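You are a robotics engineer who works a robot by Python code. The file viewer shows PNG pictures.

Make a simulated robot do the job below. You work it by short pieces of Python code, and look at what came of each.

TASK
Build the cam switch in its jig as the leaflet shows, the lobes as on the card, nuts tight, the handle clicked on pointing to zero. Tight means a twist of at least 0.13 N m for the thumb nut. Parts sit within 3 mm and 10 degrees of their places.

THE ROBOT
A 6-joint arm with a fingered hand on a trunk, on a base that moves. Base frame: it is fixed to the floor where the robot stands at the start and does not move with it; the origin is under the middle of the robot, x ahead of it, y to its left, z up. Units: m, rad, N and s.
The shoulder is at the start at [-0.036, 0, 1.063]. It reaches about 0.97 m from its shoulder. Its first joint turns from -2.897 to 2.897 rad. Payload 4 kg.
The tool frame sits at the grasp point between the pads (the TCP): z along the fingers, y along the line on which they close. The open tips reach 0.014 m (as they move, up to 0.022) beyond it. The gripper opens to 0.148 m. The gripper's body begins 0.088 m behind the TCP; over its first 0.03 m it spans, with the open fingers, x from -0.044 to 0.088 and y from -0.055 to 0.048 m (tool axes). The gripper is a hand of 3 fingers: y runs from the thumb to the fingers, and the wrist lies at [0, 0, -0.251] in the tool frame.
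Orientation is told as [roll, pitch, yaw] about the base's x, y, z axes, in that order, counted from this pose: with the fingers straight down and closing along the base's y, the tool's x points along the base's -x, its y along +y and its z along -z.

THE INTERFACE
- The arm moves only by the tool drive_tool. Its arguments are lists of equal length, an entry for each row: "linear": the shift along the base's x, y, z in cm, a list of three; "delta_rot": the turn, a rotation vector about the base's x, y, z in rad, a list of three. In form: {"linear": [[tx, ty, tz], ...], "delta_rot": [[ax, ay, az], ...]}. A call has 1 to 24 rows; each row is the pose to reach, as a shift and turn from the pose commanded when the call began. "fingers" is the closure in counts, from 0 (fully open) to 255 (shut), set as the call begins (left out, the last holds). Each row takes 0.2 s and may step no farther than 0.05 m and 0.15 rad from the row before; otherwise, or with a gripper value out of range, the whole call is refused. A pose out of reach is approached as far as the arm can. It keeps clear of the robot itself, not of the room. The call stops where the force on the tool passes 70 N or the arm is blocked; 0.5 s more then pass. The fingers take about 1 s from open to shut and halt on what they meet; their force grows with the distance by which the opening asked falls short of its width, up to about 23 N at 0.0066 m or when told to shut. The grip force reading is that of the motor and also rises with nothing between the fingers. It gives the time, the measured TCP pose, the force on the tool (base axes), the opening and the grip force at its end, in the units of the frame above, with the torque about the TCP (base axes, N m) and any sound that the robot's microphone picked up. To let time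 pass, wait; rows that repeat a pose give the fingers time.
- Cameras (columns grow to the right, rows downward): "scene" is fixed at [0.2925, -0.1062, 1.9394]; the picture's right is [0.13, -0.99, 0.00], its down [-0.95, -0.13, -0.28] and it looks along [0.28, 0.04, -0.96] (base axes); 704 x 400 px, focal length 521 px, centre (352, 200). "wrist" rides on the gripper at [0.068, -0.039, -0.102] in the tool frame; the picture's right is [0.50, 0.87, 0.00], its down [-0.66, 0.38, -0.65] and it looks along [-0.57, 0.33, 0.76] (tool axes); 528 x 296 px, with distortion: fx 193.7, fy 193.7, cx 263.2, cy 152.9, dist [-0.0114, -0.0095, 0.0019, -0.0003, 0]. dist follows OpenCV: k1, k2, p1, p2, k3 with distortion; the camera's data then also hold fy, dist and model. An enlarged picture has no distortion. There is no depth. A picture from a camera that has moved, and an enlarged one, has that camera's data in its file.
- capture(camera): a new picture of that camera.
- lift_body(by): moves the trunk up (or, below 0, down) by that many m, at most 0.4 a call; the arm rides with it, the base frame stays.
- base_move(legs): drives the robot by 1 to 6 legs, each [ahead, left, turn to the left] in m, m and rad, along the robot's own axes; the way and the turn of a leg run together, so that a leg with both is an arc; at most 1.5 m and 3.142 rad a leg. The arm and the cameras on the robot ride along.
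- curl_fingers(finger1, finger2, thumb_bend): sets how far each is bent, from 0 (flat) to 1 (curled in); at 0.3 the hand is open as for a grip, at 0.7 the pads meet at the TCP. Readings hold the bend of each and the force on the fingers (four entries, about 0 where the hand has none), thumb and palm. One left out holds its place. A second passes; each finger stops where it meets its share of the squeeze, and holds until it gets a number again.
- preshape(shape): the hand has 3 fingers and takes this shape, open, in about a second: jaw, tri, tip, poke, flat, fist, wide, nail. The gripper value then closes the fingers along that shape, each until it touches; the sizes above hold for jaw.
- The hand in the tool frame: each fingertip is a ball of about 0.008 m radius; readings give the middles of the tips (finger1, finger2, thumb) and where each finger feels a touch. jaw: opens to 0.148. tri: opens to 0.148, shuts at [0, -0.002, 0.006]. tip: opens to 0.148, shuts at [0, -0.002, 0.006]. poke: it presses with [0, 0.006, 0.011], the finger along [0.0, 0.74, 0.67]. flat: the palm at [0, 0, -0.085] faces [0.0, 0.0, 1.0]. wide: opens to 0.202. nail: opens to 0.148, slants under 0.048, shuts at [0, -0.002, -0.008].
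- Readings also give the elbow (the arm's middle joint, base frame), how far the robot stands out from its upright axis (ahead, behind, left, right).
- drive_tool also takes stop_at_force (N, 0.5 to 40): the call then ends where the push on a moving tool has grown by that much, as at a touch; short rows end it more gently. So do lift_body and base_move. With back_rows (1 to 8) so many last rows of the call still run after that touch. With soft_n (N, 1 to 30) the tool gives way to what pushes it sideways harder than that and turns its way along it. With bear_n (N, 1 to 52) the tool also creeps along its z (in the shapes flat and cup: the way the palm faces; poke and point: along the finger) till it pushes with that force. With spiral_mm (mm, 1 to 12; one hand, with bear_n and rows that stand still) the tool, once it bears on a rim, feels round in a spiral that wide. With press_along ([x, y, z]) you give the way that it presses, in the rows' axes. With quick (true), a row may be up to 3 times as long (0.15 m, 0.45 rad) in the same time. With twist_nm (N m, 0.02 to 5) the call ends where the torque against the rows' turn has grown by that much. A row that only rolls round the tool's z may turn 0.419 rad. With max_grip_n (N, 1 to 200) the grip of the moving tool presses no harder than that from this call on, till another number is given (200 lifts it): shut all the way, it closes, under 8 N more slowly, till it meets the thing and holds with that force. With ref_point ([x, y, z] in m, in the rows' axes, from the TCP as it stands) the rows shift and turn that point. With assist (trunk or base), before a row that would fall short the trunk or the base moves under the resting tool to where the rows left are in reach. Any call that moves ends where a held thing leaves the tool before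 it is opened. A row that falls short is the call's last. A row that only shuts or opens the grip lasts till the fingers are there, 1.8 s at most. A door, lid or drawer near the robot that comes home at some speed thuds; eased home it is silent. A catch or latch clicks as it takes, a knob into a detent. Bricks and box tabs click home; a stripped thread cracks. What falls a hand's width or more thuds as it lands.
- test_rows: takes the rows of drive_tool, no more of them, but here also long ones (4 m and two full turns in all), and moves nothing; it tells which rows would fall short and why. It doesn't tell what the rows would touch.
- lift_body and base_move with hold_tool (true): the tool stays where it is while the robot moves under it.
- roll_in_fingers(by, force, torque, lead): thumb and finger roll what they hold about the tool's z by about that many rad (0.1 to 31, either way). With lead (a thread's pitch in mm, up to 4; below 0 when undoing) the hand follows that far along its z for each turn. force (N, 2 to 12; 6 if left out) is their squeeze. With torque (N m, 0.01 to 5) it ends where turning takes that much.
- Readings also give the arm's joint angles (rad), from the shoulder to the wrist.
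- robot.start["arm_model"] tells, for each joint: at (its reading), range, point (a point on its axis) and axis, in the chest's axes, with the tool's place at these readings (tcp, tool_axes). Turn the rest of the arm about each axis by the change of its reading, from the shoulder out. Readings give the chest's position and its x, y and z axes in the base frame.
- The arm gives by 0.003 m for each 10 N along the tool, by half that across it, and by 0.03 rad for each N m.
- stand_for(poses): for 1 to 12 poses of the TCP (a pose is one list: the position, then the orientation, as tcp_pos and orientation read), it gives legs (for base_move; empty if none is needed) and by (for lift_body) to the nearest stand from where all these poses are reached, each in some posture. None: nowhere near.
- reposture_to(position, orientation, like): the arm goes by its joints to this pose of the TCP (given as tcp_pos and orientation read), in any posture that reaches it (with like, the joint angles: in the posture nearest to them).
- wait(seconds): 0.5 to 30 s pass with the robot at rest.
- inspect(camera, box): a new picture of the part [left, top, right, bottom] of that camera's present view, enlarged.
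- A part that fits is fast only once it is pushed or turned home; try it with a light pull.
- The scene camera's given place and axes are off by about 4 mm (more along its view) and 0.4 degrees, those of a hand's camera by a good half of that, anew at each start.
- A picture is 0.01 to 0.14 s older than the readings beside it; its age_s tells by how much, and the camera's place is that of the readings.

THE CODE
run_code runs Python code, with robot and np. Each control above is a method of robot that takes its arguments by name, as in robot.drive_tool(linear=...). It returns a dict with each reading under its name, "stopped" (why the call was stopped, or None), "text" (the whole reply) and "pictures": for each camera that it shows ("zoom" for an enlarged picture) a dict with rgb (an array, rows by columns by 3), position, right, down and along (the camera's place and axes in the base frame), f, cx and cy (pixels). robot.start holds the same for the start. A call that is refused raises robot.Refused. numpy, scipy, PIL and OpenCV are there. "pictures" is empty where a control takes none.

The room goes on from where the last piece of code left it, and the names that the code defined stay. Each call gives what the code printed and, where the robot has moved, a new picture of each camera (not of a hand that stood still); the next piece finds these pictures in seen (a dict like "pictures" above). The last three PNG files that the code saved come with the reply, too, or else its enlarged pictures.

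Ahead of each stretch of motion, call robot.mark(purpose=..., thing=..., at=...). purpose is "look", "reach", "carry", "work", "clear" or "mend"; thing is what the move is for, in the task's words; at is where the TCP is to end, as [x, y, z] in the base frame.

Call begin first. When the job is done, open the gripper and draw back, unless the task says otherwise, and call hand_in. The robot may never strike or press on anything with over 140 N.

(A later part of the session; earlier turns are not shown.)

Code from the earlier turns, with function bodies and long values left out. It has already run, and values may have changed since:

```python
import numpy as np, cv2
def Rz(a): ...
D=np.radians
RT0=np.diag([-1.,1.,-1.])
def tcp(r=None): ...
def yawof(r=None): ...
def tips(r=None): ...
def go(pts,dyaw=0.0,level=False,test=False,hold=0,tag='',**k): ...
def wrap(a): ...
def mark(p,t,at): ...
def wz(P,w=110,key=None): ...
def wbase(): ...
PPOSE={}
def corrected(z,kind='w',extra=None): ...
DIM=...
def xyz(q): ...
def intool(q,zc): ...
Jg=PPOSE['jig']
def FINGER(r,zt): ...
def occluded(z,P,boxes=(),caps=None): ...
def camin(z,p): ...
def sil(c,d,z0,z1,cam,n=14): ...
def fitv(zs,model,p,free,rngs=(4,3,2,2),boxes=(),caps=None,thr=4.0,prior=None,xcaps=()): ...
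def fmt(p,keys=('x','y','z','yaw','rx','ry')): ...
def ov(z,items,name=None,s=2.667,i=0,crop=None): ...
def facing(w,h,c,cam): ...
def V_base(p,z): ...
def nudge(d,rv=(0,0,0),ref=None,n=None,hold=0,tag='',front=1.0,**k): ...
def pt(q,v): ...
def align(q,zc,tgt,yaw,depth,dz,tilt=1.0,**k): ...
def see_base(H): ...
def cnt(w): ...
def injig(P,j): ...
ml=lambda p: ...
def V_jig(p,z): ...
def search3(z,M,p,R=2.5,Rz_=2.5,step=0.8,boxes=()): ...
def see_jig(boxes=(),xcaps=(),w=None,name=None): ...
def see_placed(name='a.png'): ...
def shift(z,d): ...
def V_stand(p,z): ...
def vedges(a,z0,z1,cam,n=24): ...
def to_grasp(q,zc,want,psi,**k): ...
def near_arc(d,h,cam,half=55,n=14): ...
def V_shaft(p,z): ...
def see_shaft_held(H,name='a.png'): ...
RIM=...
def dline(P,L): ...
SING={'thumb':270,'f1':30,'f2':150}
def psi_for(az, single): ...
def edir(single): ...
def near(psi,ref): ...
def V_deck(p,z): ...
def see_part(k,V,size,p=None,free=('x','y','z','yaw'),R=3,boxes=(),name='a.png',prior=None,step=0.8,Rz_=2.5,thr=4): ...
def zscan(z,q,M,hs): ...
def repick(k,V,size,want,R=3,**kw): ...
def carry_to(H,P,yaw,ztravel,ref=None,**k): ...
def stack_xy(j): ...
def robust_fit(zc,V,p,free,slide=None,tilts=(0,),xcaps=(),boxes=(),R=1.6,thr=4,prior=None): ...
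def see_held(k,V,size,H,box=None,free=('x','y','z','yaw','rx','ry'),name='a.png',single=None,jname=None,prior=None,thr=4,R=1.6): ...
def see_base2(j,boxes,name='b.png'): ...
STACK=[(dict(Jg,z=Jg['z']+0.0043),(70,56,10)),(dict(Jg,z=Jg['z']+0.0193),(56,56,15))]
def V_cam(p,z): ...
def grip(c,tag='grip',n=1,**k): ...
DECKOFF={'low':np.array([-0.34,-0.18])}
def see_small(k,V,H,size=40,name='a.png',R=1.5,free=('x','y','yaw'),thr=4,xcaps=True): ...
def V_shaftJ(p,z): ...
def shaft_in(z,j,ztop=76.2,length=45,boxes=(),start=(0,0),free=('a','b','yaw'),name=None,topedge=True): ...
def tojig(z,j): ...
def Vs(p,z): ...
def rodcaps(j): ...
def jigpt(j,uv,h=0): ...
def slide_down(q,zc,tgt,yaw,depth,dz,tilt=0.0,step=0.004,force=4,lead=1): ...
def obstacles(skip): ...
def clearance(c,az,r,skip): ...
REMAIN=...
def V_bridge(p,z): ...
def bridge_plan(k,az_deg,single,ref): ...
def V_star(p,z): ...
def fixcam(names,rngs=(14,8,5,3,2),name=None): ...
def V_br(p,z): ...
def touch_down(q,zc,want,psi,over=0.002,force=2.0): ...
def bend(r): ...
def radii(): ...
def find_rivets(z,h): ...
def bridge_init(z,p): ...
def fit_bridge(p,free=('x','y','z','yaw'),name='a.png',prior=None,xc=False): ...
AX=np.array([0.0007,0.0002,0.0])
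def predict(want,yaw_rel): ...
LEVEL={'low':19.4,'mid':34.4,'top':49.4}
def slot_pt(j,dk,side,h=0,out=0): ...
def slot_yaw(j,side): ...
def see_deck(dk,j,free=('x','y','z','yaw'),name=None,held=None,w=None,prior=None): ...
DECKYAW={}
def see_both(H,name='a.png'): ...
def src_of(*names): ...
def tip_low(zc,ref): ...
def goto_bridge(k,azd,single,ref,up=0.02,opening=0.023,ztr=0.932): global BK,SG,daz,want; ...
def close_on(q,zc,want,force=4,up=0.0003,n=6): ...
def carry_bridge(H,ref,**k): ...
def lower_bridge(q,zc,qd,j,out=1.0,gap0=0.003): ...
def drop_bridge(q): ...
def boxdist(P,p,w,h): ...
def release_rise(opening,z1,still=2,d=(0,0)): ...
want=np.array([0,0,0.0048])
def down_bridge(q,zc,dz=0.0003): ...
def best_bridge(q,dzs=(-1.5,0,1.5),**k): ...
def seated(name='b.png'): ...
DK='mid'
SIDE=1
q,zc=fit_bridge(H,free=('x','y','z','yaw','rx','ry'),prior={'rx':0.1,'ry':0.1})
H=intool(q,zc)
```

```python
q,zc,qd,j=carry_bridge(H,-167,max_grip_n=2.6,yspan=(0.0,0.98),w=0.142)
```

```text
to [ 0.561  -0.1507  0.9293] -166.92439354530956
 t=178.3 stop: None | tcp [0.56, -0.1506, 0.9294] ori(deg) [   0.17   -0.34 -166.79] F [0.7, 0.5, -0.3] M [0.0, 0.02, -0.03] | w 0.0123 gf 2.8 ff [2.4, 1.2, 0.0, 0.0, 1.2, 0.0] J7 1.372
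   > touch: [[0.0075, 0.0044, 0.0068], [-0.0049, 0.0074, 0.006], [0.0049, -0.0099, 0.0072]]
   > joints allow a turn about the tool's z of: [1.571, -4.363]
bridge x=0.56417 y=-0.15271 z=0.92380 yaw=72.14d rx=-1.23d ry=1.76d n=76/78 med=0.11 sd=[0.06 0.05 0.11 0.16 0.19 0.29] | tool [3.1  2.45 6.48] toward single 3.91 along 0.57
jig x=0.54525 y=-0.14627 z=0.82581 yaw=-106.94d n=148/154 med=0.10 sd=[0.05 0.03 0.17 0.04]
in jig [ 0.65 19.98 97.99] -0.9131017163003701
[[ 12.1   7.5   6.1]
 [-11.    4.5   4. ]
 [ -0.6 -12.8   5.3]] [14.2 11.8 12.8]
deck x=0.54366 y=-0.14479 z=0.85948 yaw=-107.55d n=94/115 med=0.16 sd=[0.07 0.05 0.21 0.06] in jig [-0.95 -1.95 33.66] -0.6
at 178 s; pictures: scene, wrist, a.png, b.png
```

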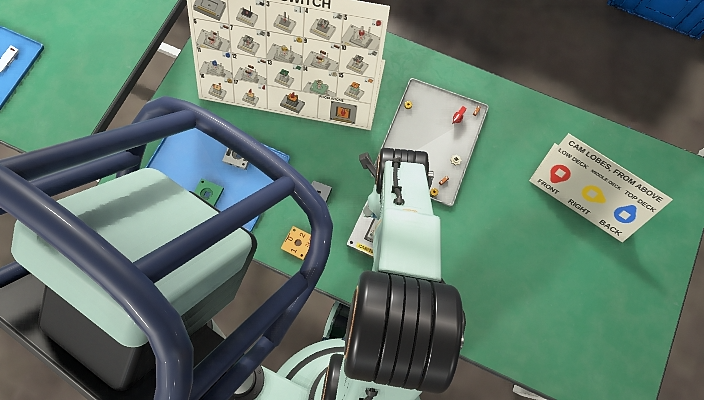

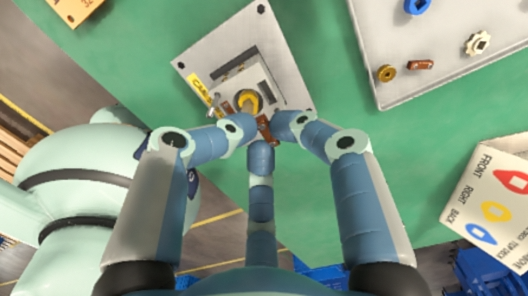

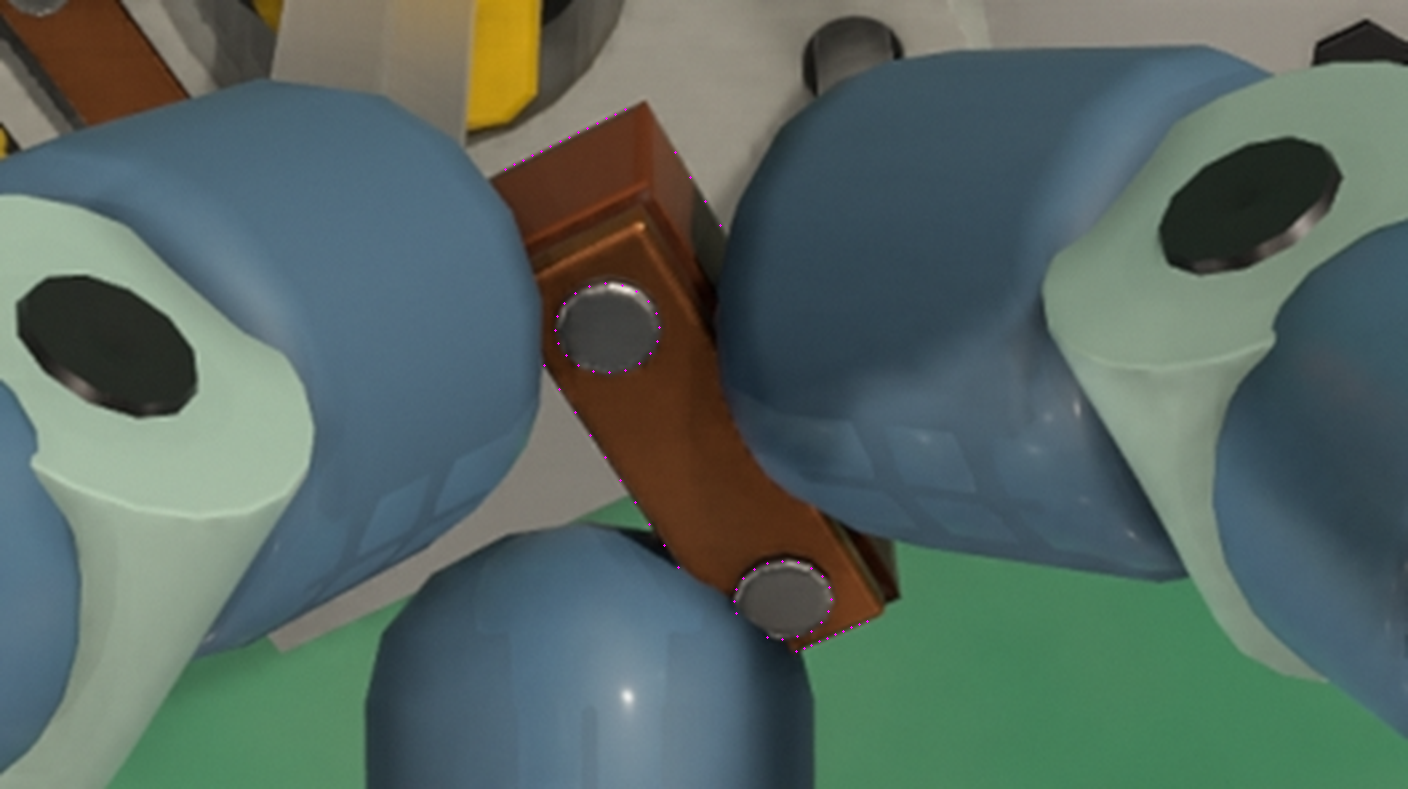

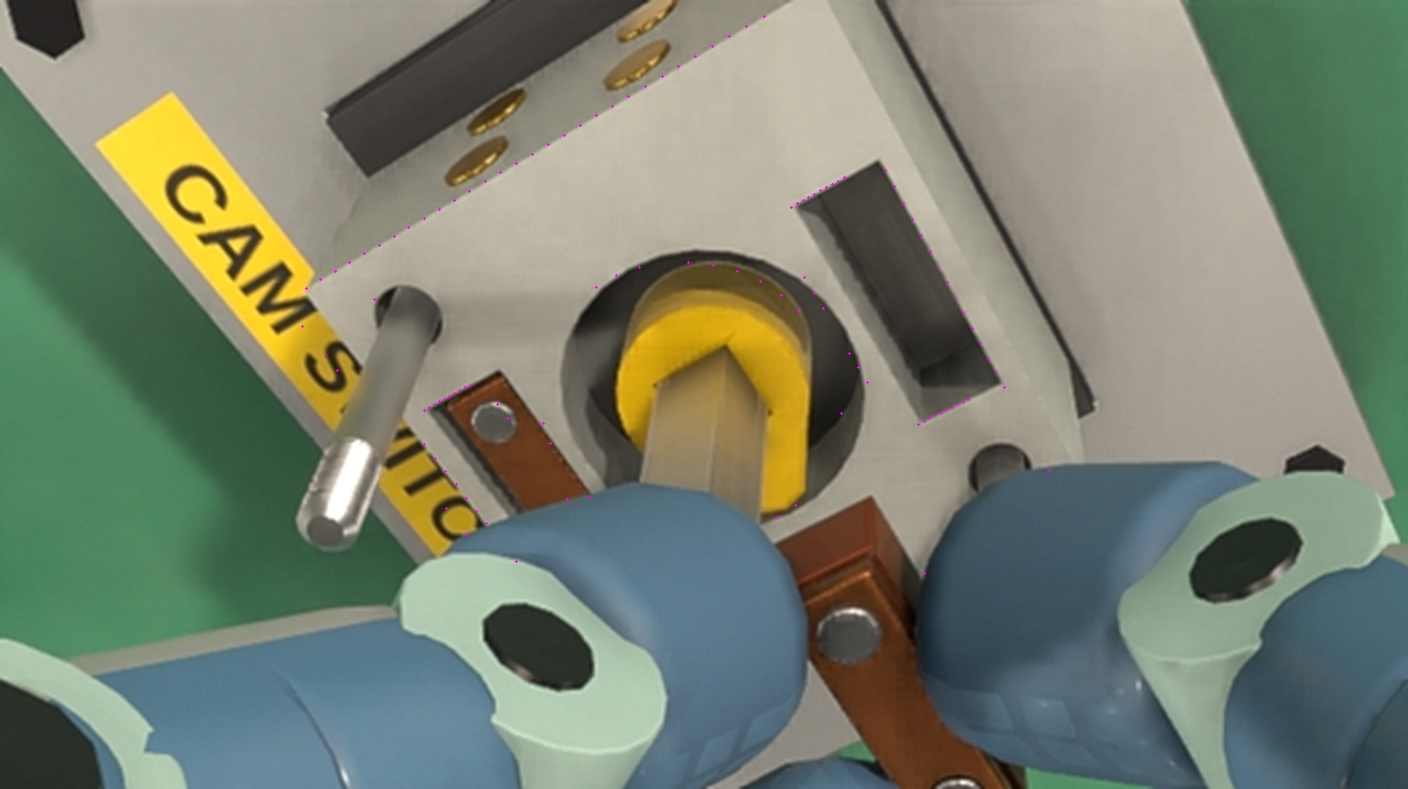

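```python
def see_deck(dk,j,free=('x','y','z','yaw'),name=None,held=None,w=None,prior=None):
    p=dict(DIM['deckC'],yaw=j['yaw']+DECKYAW.get(dk,0));p['x'],p['y'],p['z']=jigpt(j,DECKOFF[dk],LEVEL[dk]-0.2)
    b=wbase();zc=corrected(wz(xyz(p),w or float(np.clip(0.085/((xyz(p)-b['position'])@b['along'])*193.7*1.6,88,400))))
    best=None;bx=[held] if held else ()
    for dy in(0,-1.2,1.2):
        s=dict(p,yaw=p['yaw']+D(dy));s=search3(zc,V_deck(s,zc),s,R=1.2,Rz_=0,step=0.3,boxes=bx)
        q=fitv(zc,V_deck,s,('x','y','yaw'),rngs=(4,3),xcaps=rodcaps(j),boxes=bx)
        q=fitv(zc,V_deck,q,free,rngs=(3,2,2),xcaps=rodcaps(j),boxes=bx,prior=prior)
        if best is None or q['_n']>best['_n']: best=q
    q=best
    print('deck',fmt(q),'in jig',injig(xyz(q),j),round(np.degrees(q['yaw']-j['yaw']),2))
    if name: ov(zc,[(V_deck,q)],name)
    return q,zc
qd,zd=see_deck(DK,j,name='b.png',held=(q,(24,8,9.3)))
```

```text
deck x=0.54612 y=-0.14552 z=0.85969 yaw=-107.55d n=172/174 med=0.11 sd=[0.04 0.03 0.12 0.05] in jig [-0.97  0.61 33.88] -0.6
at 178 s; pictures: b.png
```

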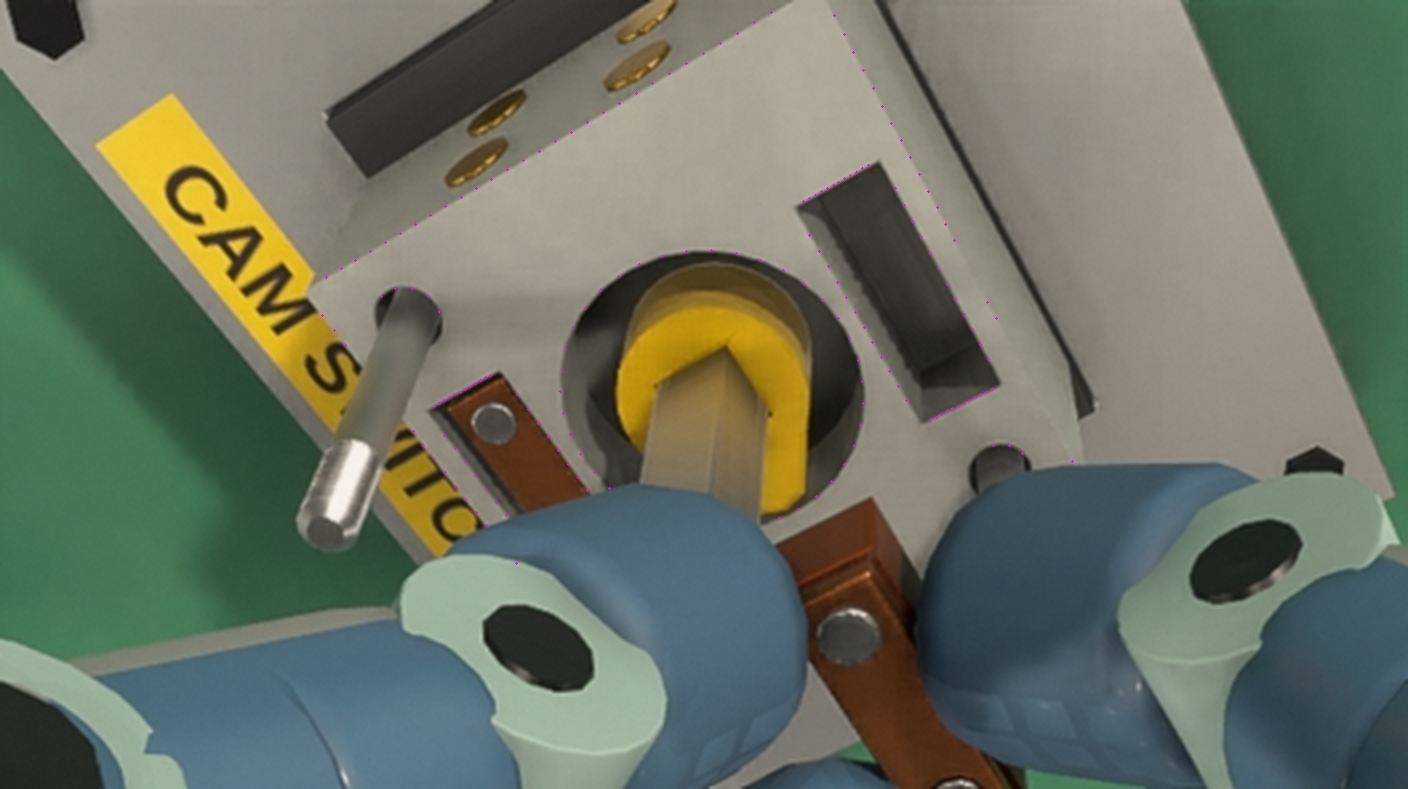

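```python
q,zc,qd,j=lower_bridge(q,zc,qd,j,out=0.3);print('tips over deck',tip_low(zc,qd['z']))
```

```text
nudge mm [  2.11   0.83 -51.88] deg [ 1.23 -1.76  0.31]
 t=179.7 stop: None | tcp [0.5629, -0.1497, 0.8768] ori(deg) [  -0.69    1.66 -166.67] F [0.1, -0.9, 0.5] M [-0.02, 0.02, 0.0] | w 0.0122 gf 3.0 ff [3.0, 1.6, 0.0, 0.0, 1.6, 0.1] J7 1.33
   > touch: [[0.0059, 0.0038, 0.0066], [-0.0051, 0.0076, 0.0072], [0.0048, -0.0096, 0.0072]]
   > joints allow a turn about the tool's z of: [1.571, -4.363]
bridge x=0.56768 y=-0.15133 z=0.87014 yaw=71.89d rx=0.55d ry=-2.28d n=67/73 med=0.16 sd=[0.07 0.06 0.14 0.18 0.22 0.38] | tool [2.99 2.36 6.38] toward single 3.77 along 0.55
jig x=0.54533 y=-0.14583 z=0.82538 yaw=-106.99d n=126/128 med=0.08 sd=[0.05 0.03 0.14 0.05]
deck x=0.54631 y=-0.14488 z=0.85982 yaw=-107.58d n=56/58 med=0.12 sd=[0.12 0.08 0.3  0.08] in jig [-1.2   0.66 34.43] -0.59
bottom from slot (by deck) [-0.5   1.65  1.03] (by jig) [-0.49  1.7   1.06] yaw -0.53
[[ 12.1   7.5   6.1]
 [ -9.9   5.3   4.7]
 [ -0.6 -12.8   5.3]] [14.2 11.2 12.8]
tips over deck [2.81 3.58 3.48]
at 180 s; pictures: scene, wrist, a.png, b.png
```

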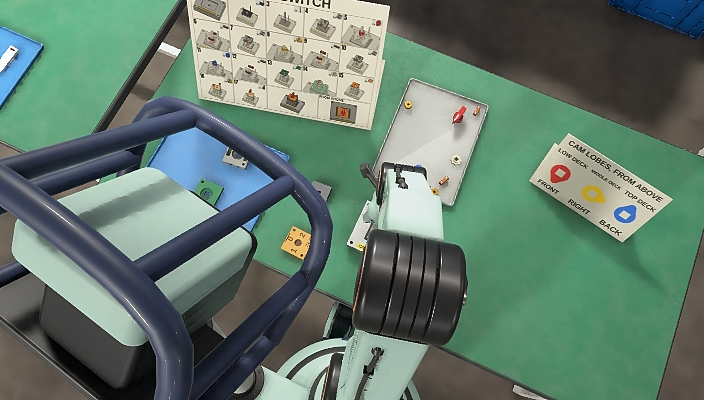

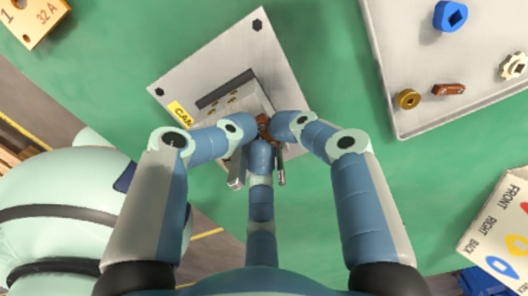

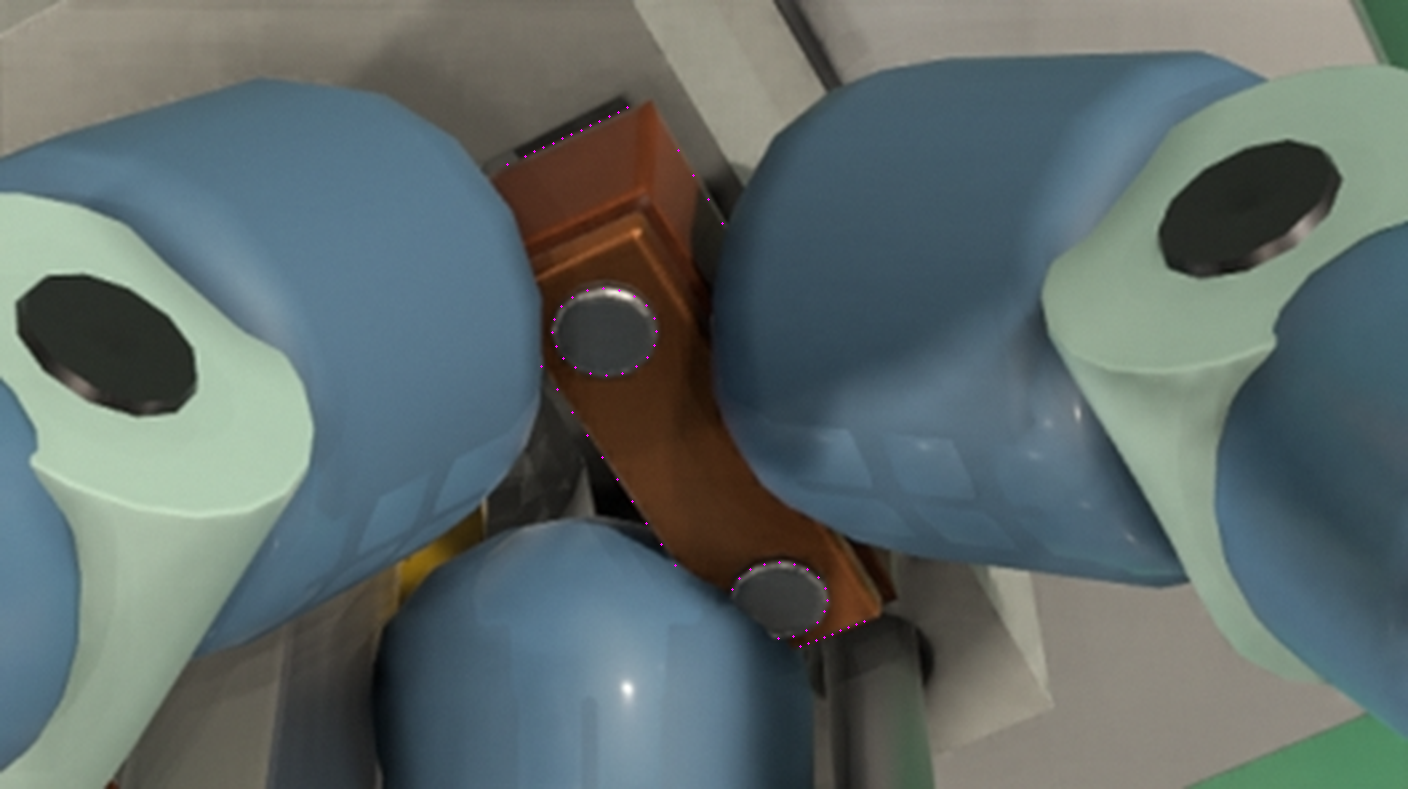

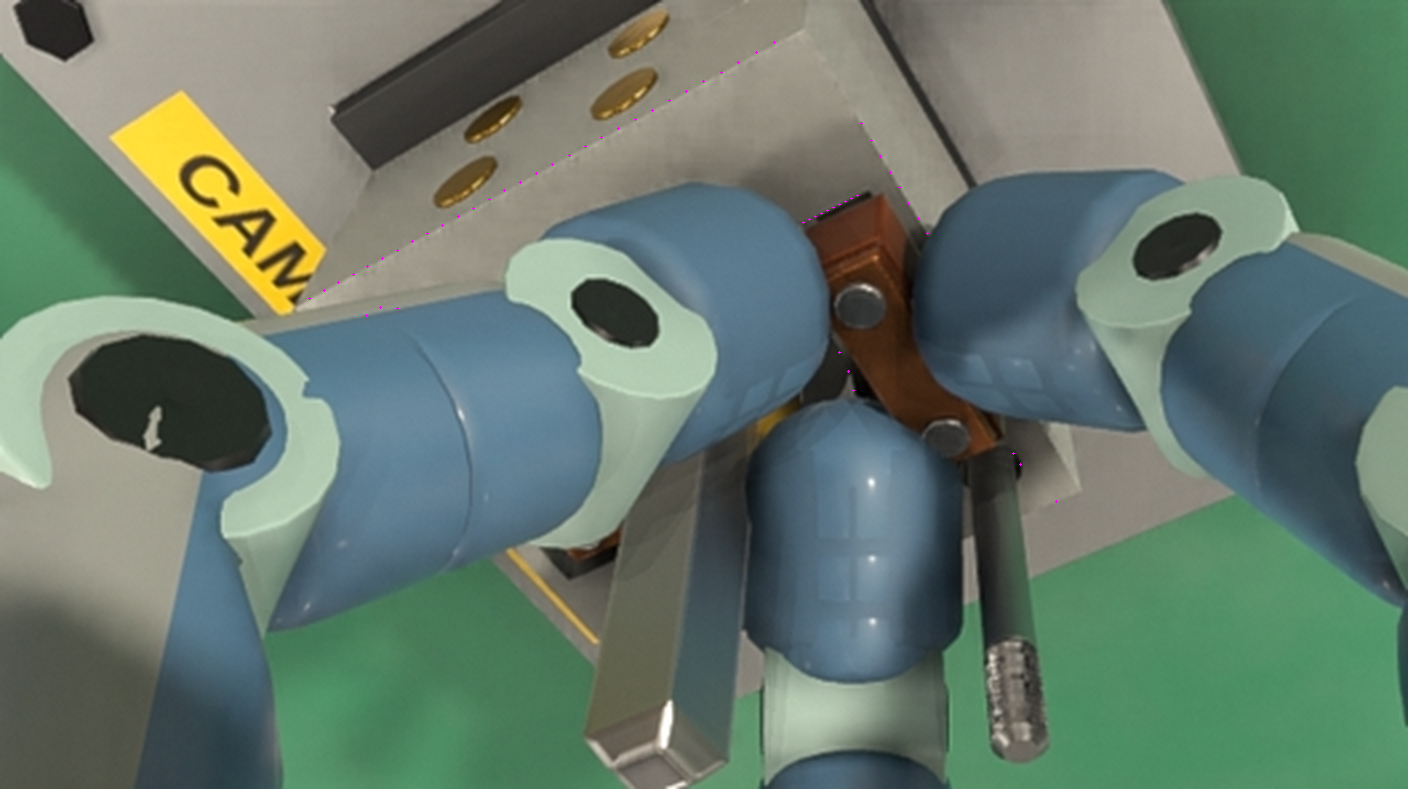

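```python
H=intool(q,zc)
align(q,zc,jigpt(qd,[0,21*SIDE]),slot_yaw(qd,SIDE),9.3,0.0002,tilt=0.7,n=2)
q,zc,qd,j=see_both(H);print('tips over deck',tip_low(zc,qd['z']))
```

```text
nudge mm [-1.3   0.09  0.3 ] deg [-0.38  1.59  0.53]
 t=180.4 stop: None | tcp [0.5623, -0.1495, 0.8776] ori(deg) [  -0.8     0.34 -165.93] F [0.3, 0.1, 0.0] M [-0.04, -0.01, -0.01] | w 0.0122 gf 3.3 ff [3.0, 1.6, 0.0, 0.0, 1.6, 0.0] J7 1.323
   > touch: [[0.0062, 0.0042, 0.0073], [-0.0051, 0.0078, 0.0061], [0.0052, -0.0099, 0.0065]]
   > joints allow a turn about the tool's z of: [1.571, -4.363]
bridge x=0.56552 y=-0.15195 z=0.87210 yaw=72.88d rx=0.07d ry=-2.11d n=72/73 med=0.15 sd=[0.07 0.07 0.14 0.16 0.21 0.29] | tool [2.97 2.41 6.51] toward single 3.78 along 0.60
jig x=0.54450 y=-0.14613 z=0.82632 yaw=-106.95d n=127/128 med=0.07 sd=[0.05 0.03 0.14 0.04]
deck x=0.54553 y=-0.14529 z=0.86030 yaw=-107.57d n=61/61 med=0.11 sd=[0.09 0.06 0.21 0.08] in jig [-1.1   0.74 33.99] -0.62
bottom from slot (by deck) [0.2  0.39 2.51] (by jig) [0.3  0.52 2.09] yaw 0.45
[[ 12.1   7.5   6.1]
 [ -9.9   5.3   4.7]
 [ -0.6 -12.8   5.3]] [14.2 11.2 12.8]
tips over deck [4.2  5.49 5.21]
at 180 s; pictures: scene, wrist, a.png, b.png
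```

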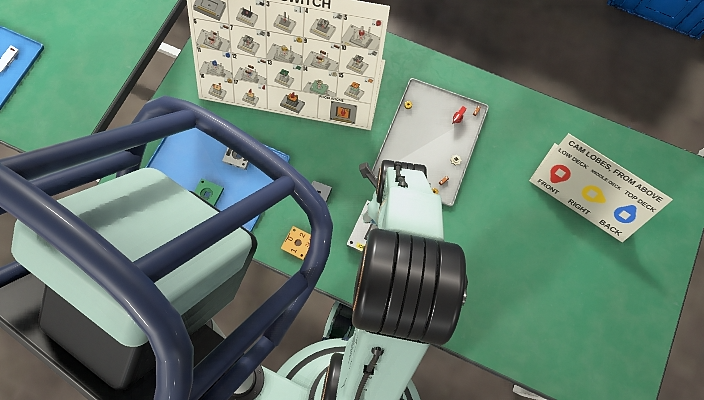

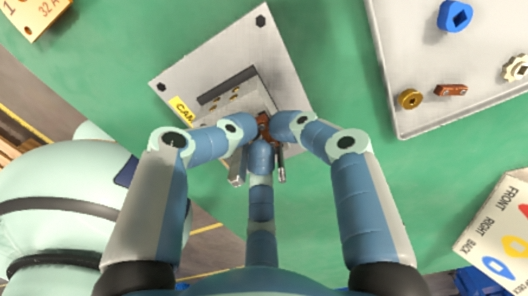

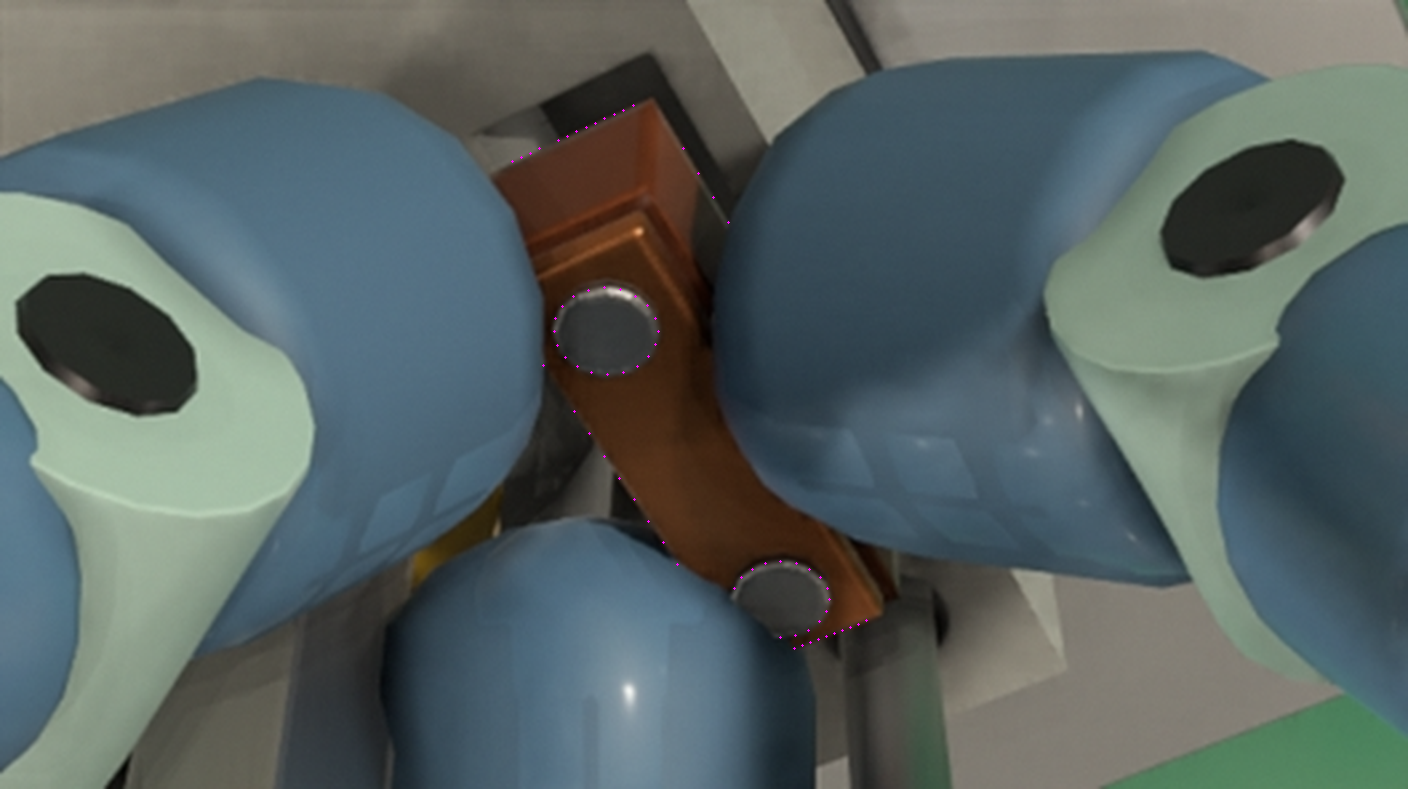

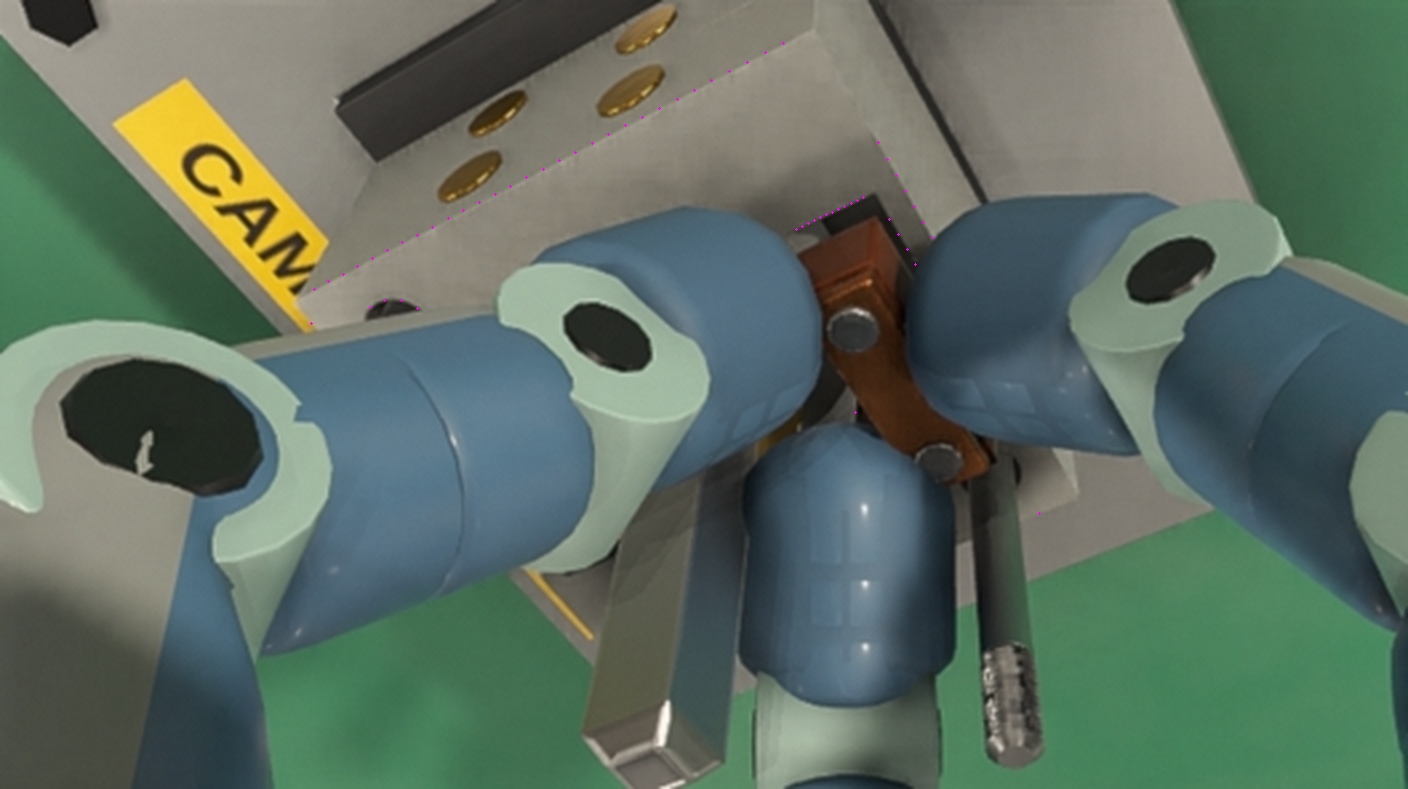

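```python
H=intool(q,zc)
slide_down(q,zc,jigpt(qd,[0,21*SIDE]),slot_yaw(qd,SIDE),9.3,-0.0048,step=0.0016,force=3.0,lead=1)
q,zc,qd,j=see_both(H);H=intool(q,zc);print('tips over deck',tip_low(zc,qd['z']))
```

```text
side mm [-0.3   0.34 -0.  ] deg [-0.    0.   -0.45]
 t=182.1 stop: stopped in row 4: the held thing left the tool; the commanded pose is now the measured one | tcp [0.5613, -0.15, 0.8743] ori(deg) [  -0.86    0.4  -166.39] F [-0.1, -0.9, 1.4] M [0.03, 0.01, 0.01] | w 0.0097 gf 3.1 ff [0.1, 0.1, 0.0, 0.0, 0.1, 0.0] J7 1.333
   > joints allow a turn about the tool's z of: [1.571, -4.363]
   > stopped in row 4: the held thing left the tool; the commanded pose is now the measured one
rivets not found 1
bridge x=0.56335 y=-0.15296 z=0.86443 yaw=74.21d rx=-1.67d ry=-2.58d n=19/19 med=0.04 sd=[1.61 1.23 3.32 2.12 0.87 4.53] | tool [ 0.66  3.01 10.22] toward single 2.08 along 2.27
jig x=0.54470 y=-0.14594 z=0.82759 yaw=-106.87d n=126/134 med=0.09 sd=[0.05 0.03 0.14 0.05]
deck x=0.54481 y=-0.14494 z=0.86166 yaw=-107.09d n=53/54 med=0.11 sd=[0.12 0.07 0.26 0.08] in jig [-0.98 -0.19 34.06] -0.22
bottom from slot (by deck) [ 2.35 -0.44 -6.52] (by jig) [ 2.42 -1.24 -6.85] yaw 1.3
[[  7.    3.5   3.7]
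 [ -7.7   3.9   3. ]
 [  0.6 -11.1   5.1]] [ 7.8  8.6 11.1]
tips over deck [1.33 1.92 0.1 ]
at 182 s; pictures: scene, wrist, a.png, b.png
```

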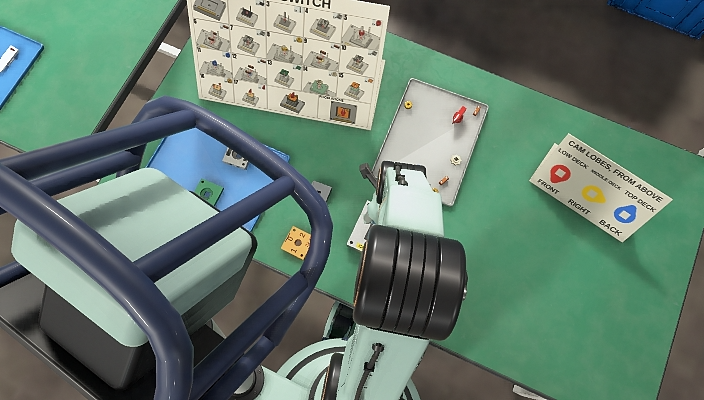

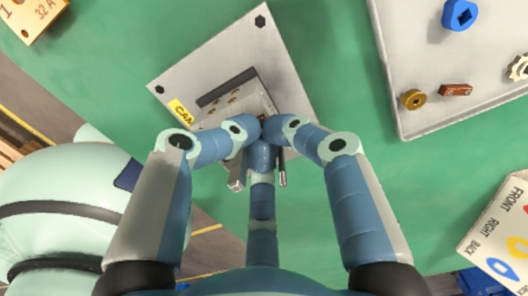

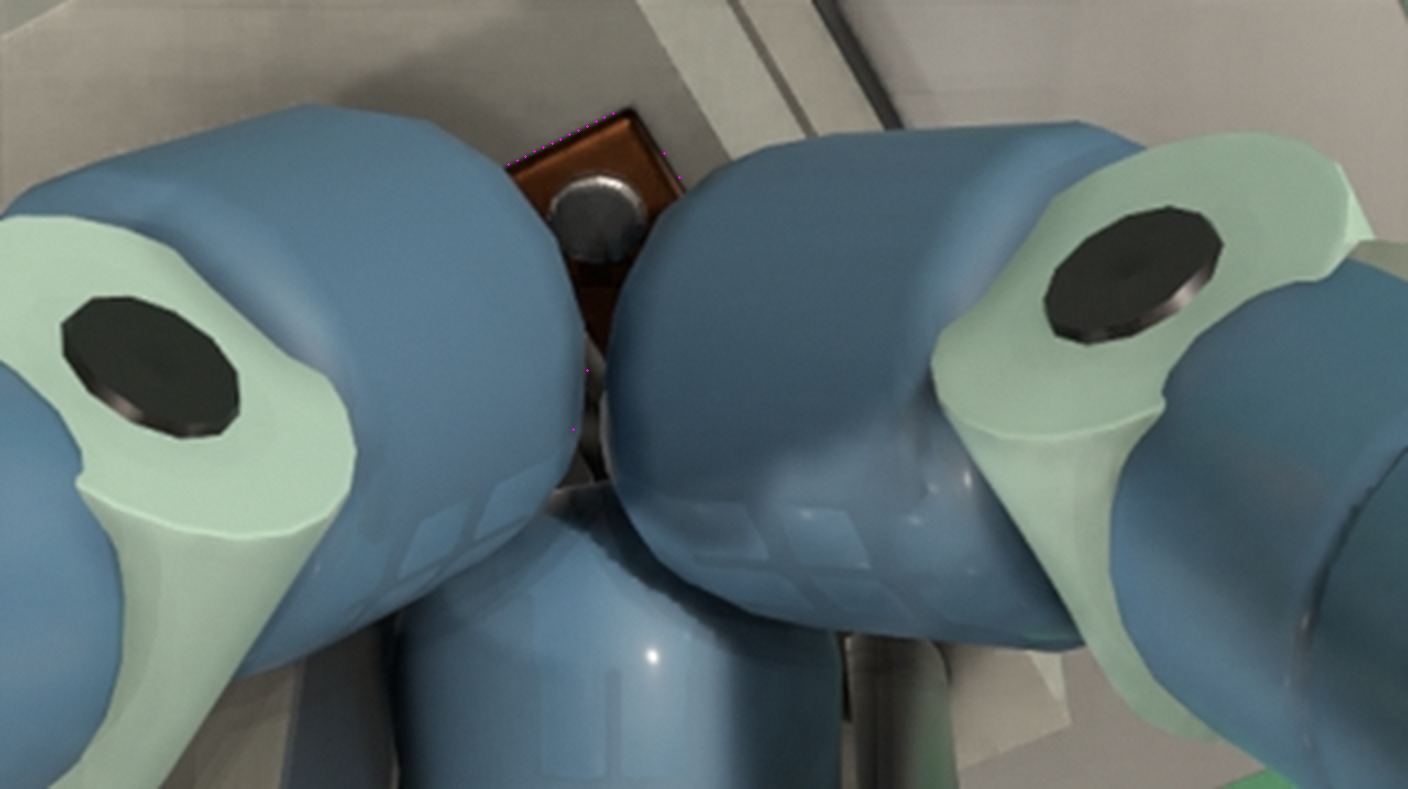

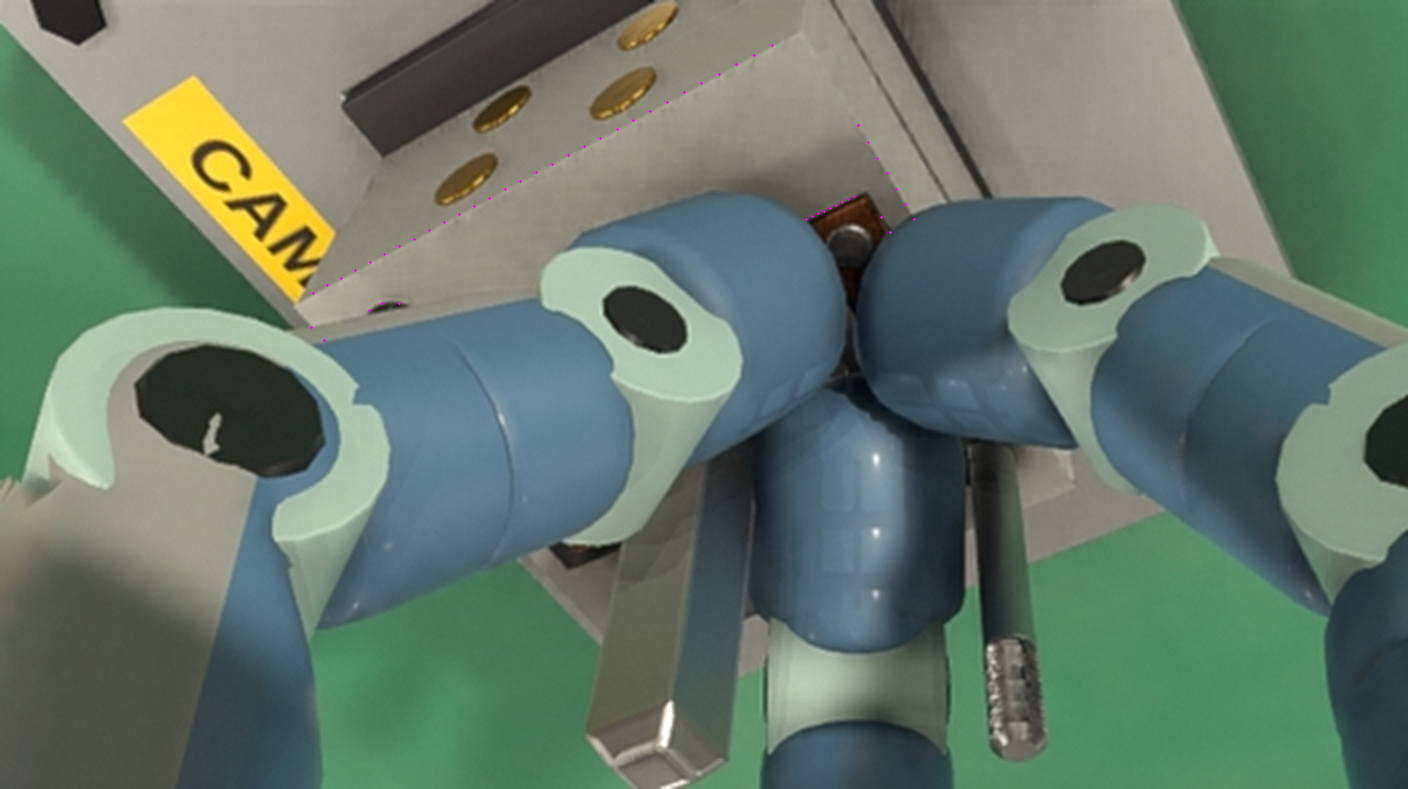

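```python
REMAIN.remove('br1');print(REMAIN)
mark('clear','contact bridge',[tcp()[0],tcp()[1],0.925])
release_rise(0.03,0.925,still=0)
j,zJ=see_jig(STACK,rodcaps(Jg));qd,zd=see_deck('mid',j,name='b.png');DECKOFF['mid']=injig(xyz(qd),j)[:2];DECKYAW['mid']=qd['yaw']-j['yaw']
B=PPOSE['deckB']
for a in (0,90,180,270):
    az=B['yaw']+D(a);c=xyz(B)+0.0045*np.array([np.cos(az),np.sin(az),0]);cl=[]
    for b in (0,120,240):
        P=c+0.0445*np.array([np.cos(az+D(b)),np.sin(az+D(b)),0]);cl.append((round(min(dline(P,L) for L in RIM.values())-10,1),round(boxdist(P,PPOSE['green'],56,56)-9,1)))
    print(a,round(np.degrees(wrap(az))),cl,{s:round(np.degrees(wrap(psi_for(az,s)))) for s in SING})
```

```text
['br5', 'br6', 'blue', 'star', 'nut1', 'nut2']
release t=183.3 stop: None | tcp [0.5614, -0.1493, 0.9262] ori(deg) [  -0.86    0.52 -166.39] F [-0.4, -0.6, -0.3] M [0.03, 0.01, 0.0] | w 0.0312 gf 0.2 ff [0.0, 0.0, 0.0, 0.1, 0.1, 0.1] J7 1.326
   > joints allow a turn about the tool's z of: [1.571, -4.363]
jig x=0.54557 y=-0.14440 z=0.82693 yaw=-106.91d n=172/173 med=0.10 sd=[0.05 0.03 0.13 0.04]
deck x=0.54568 y=-0.14358 z=0.86091 yaw=-107.14d n=139/141 med=0.12 sd=[0.05 0.04 0.15 0.06] in jig [-0.82 -0.13 33.99] -0.23
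0 170 [(np.float64(84.3), np.float64(27.9)), (np.float64(13.5), np.float64(102.6)), (np.float64(22.5), np.float64(90.7))] {'thumb': -100, 'f1': 20, 'f2': 140}
90 -100 [(np.float64(29.9), np.float64(91.4)), (np.float64(-0.6), np.float64(113.3)), (np.float64(76.0), np.float64(36.6))] {'thumb': -10, 'f1': 110, 'f2': -130}
180 -10 [(np.float64(-7.0), np.float64(125.5)), (np.float64(57.8), np.float64(55.3)), (np.float64(48.7), np.float64(70.8))] {'thumb': 80, 'f1': -160, 'f2': -40}
270 80 [(np.float64(41.4), np.float64(72.0)), (np.float64(71.8), np.float64(42.7)), (np.float64(-4.7), np.float64(117.1))] {'thumb': 170, 'f1': -70, 'f2': 50}
at 183 s; pictures: scene, wrist, b.png
```

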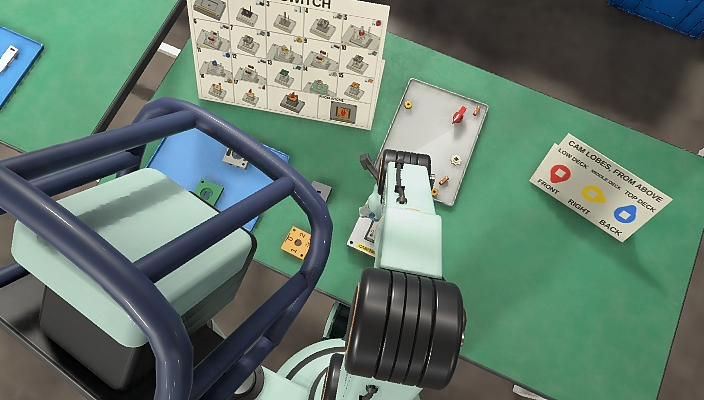

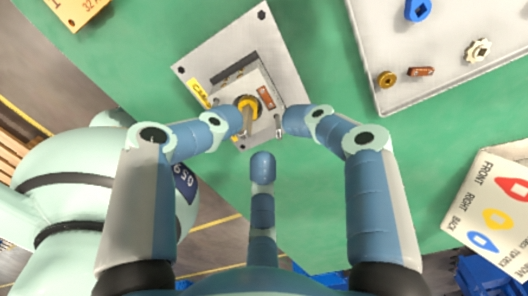

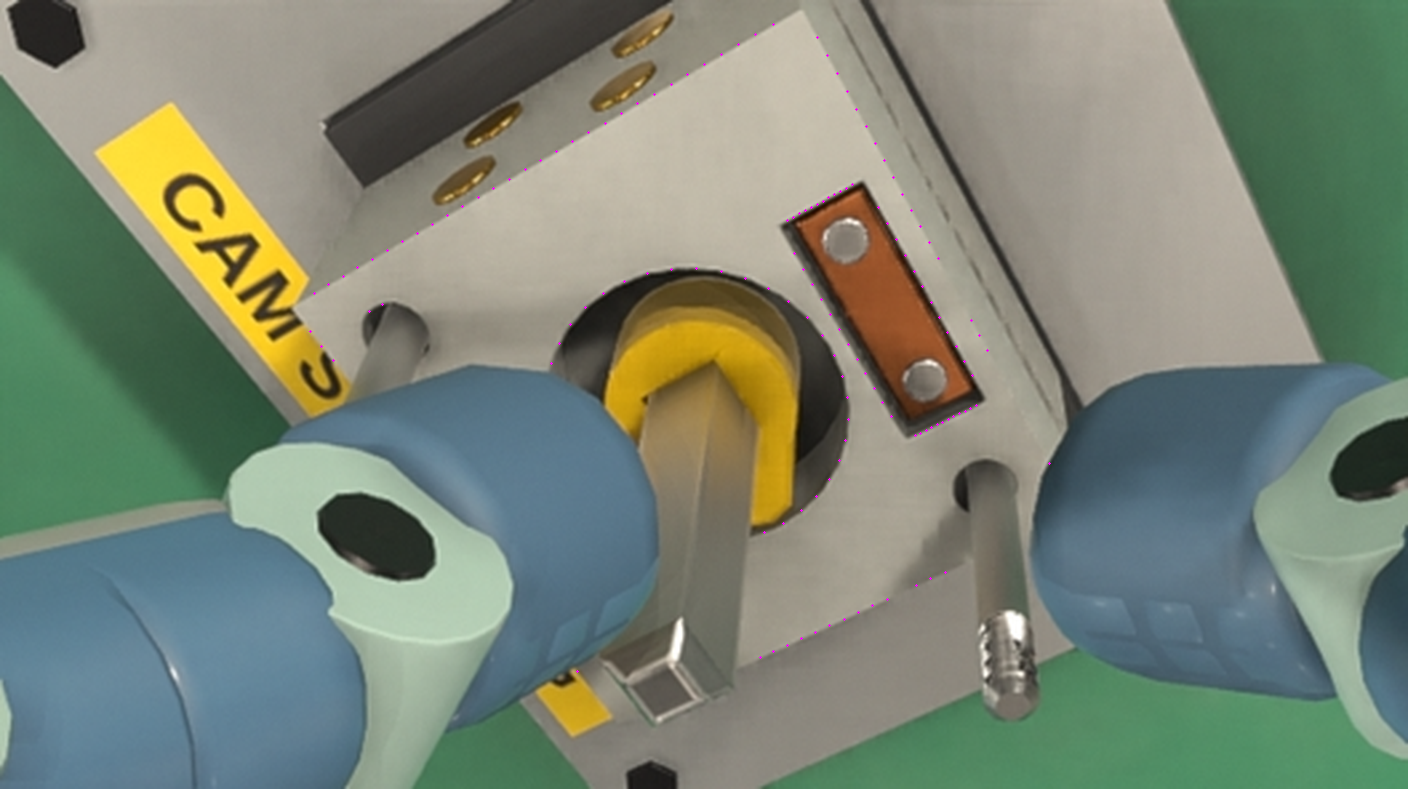

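```python
KD='deckB';SD='thumb';q=PPOSE[KD];AZD=0.0
psi=near(psi_for(q['yaw']+AZD,SD),D(-100));want=-edir(SD)*0.0045+[0,0,0.002]
T=xyz(q)-Rz(psi)@RT0@(want+AX);print(T,np.degrees(psi))
mark('reach','top deck',T)
p0=tcp();go([[p0[0]+0.015,p0[1]+0.05,0.94],[T[0]-0.005,T[1]-0.015,0.92],T+[0,0,0.035]],dyaw=psi-yawof(),level=True,fingers=cnt(0.076),rad=0.06,yspan=(0.05,0.85))
q,zc=see_part(KD,V_deck,75)
```

```text
[0.6822 0.208  0.8198] -100.38837618838193
 t=186.6 stop: None | tcp [0.6821, 0.2058, 0.854] ori(deg) [   0.06   -0.06 -100.5 ] F [1.0, -0.6, 0.6] M [0.01, 0.01, 0.02] | w 0.0757 gf 0.0 ff [0.1, 0.1, 0.0, 0.0, 0.1, 0.0] J7 0.958
   > joints allow a turn about the tool's z of: [1.92, -3.84]
deckB x=0.68827 y=0.20727 z=0.81931 yaw=-190.25d n=276/277 med=0.14 sd=[0.02 0.03 0.06 0.04] | d [ 1.31 -0.62  1.5 ] tool [ 3.19  4.35 34.8 ]
at 187 s; pictures: scene, wrist, a.png
```

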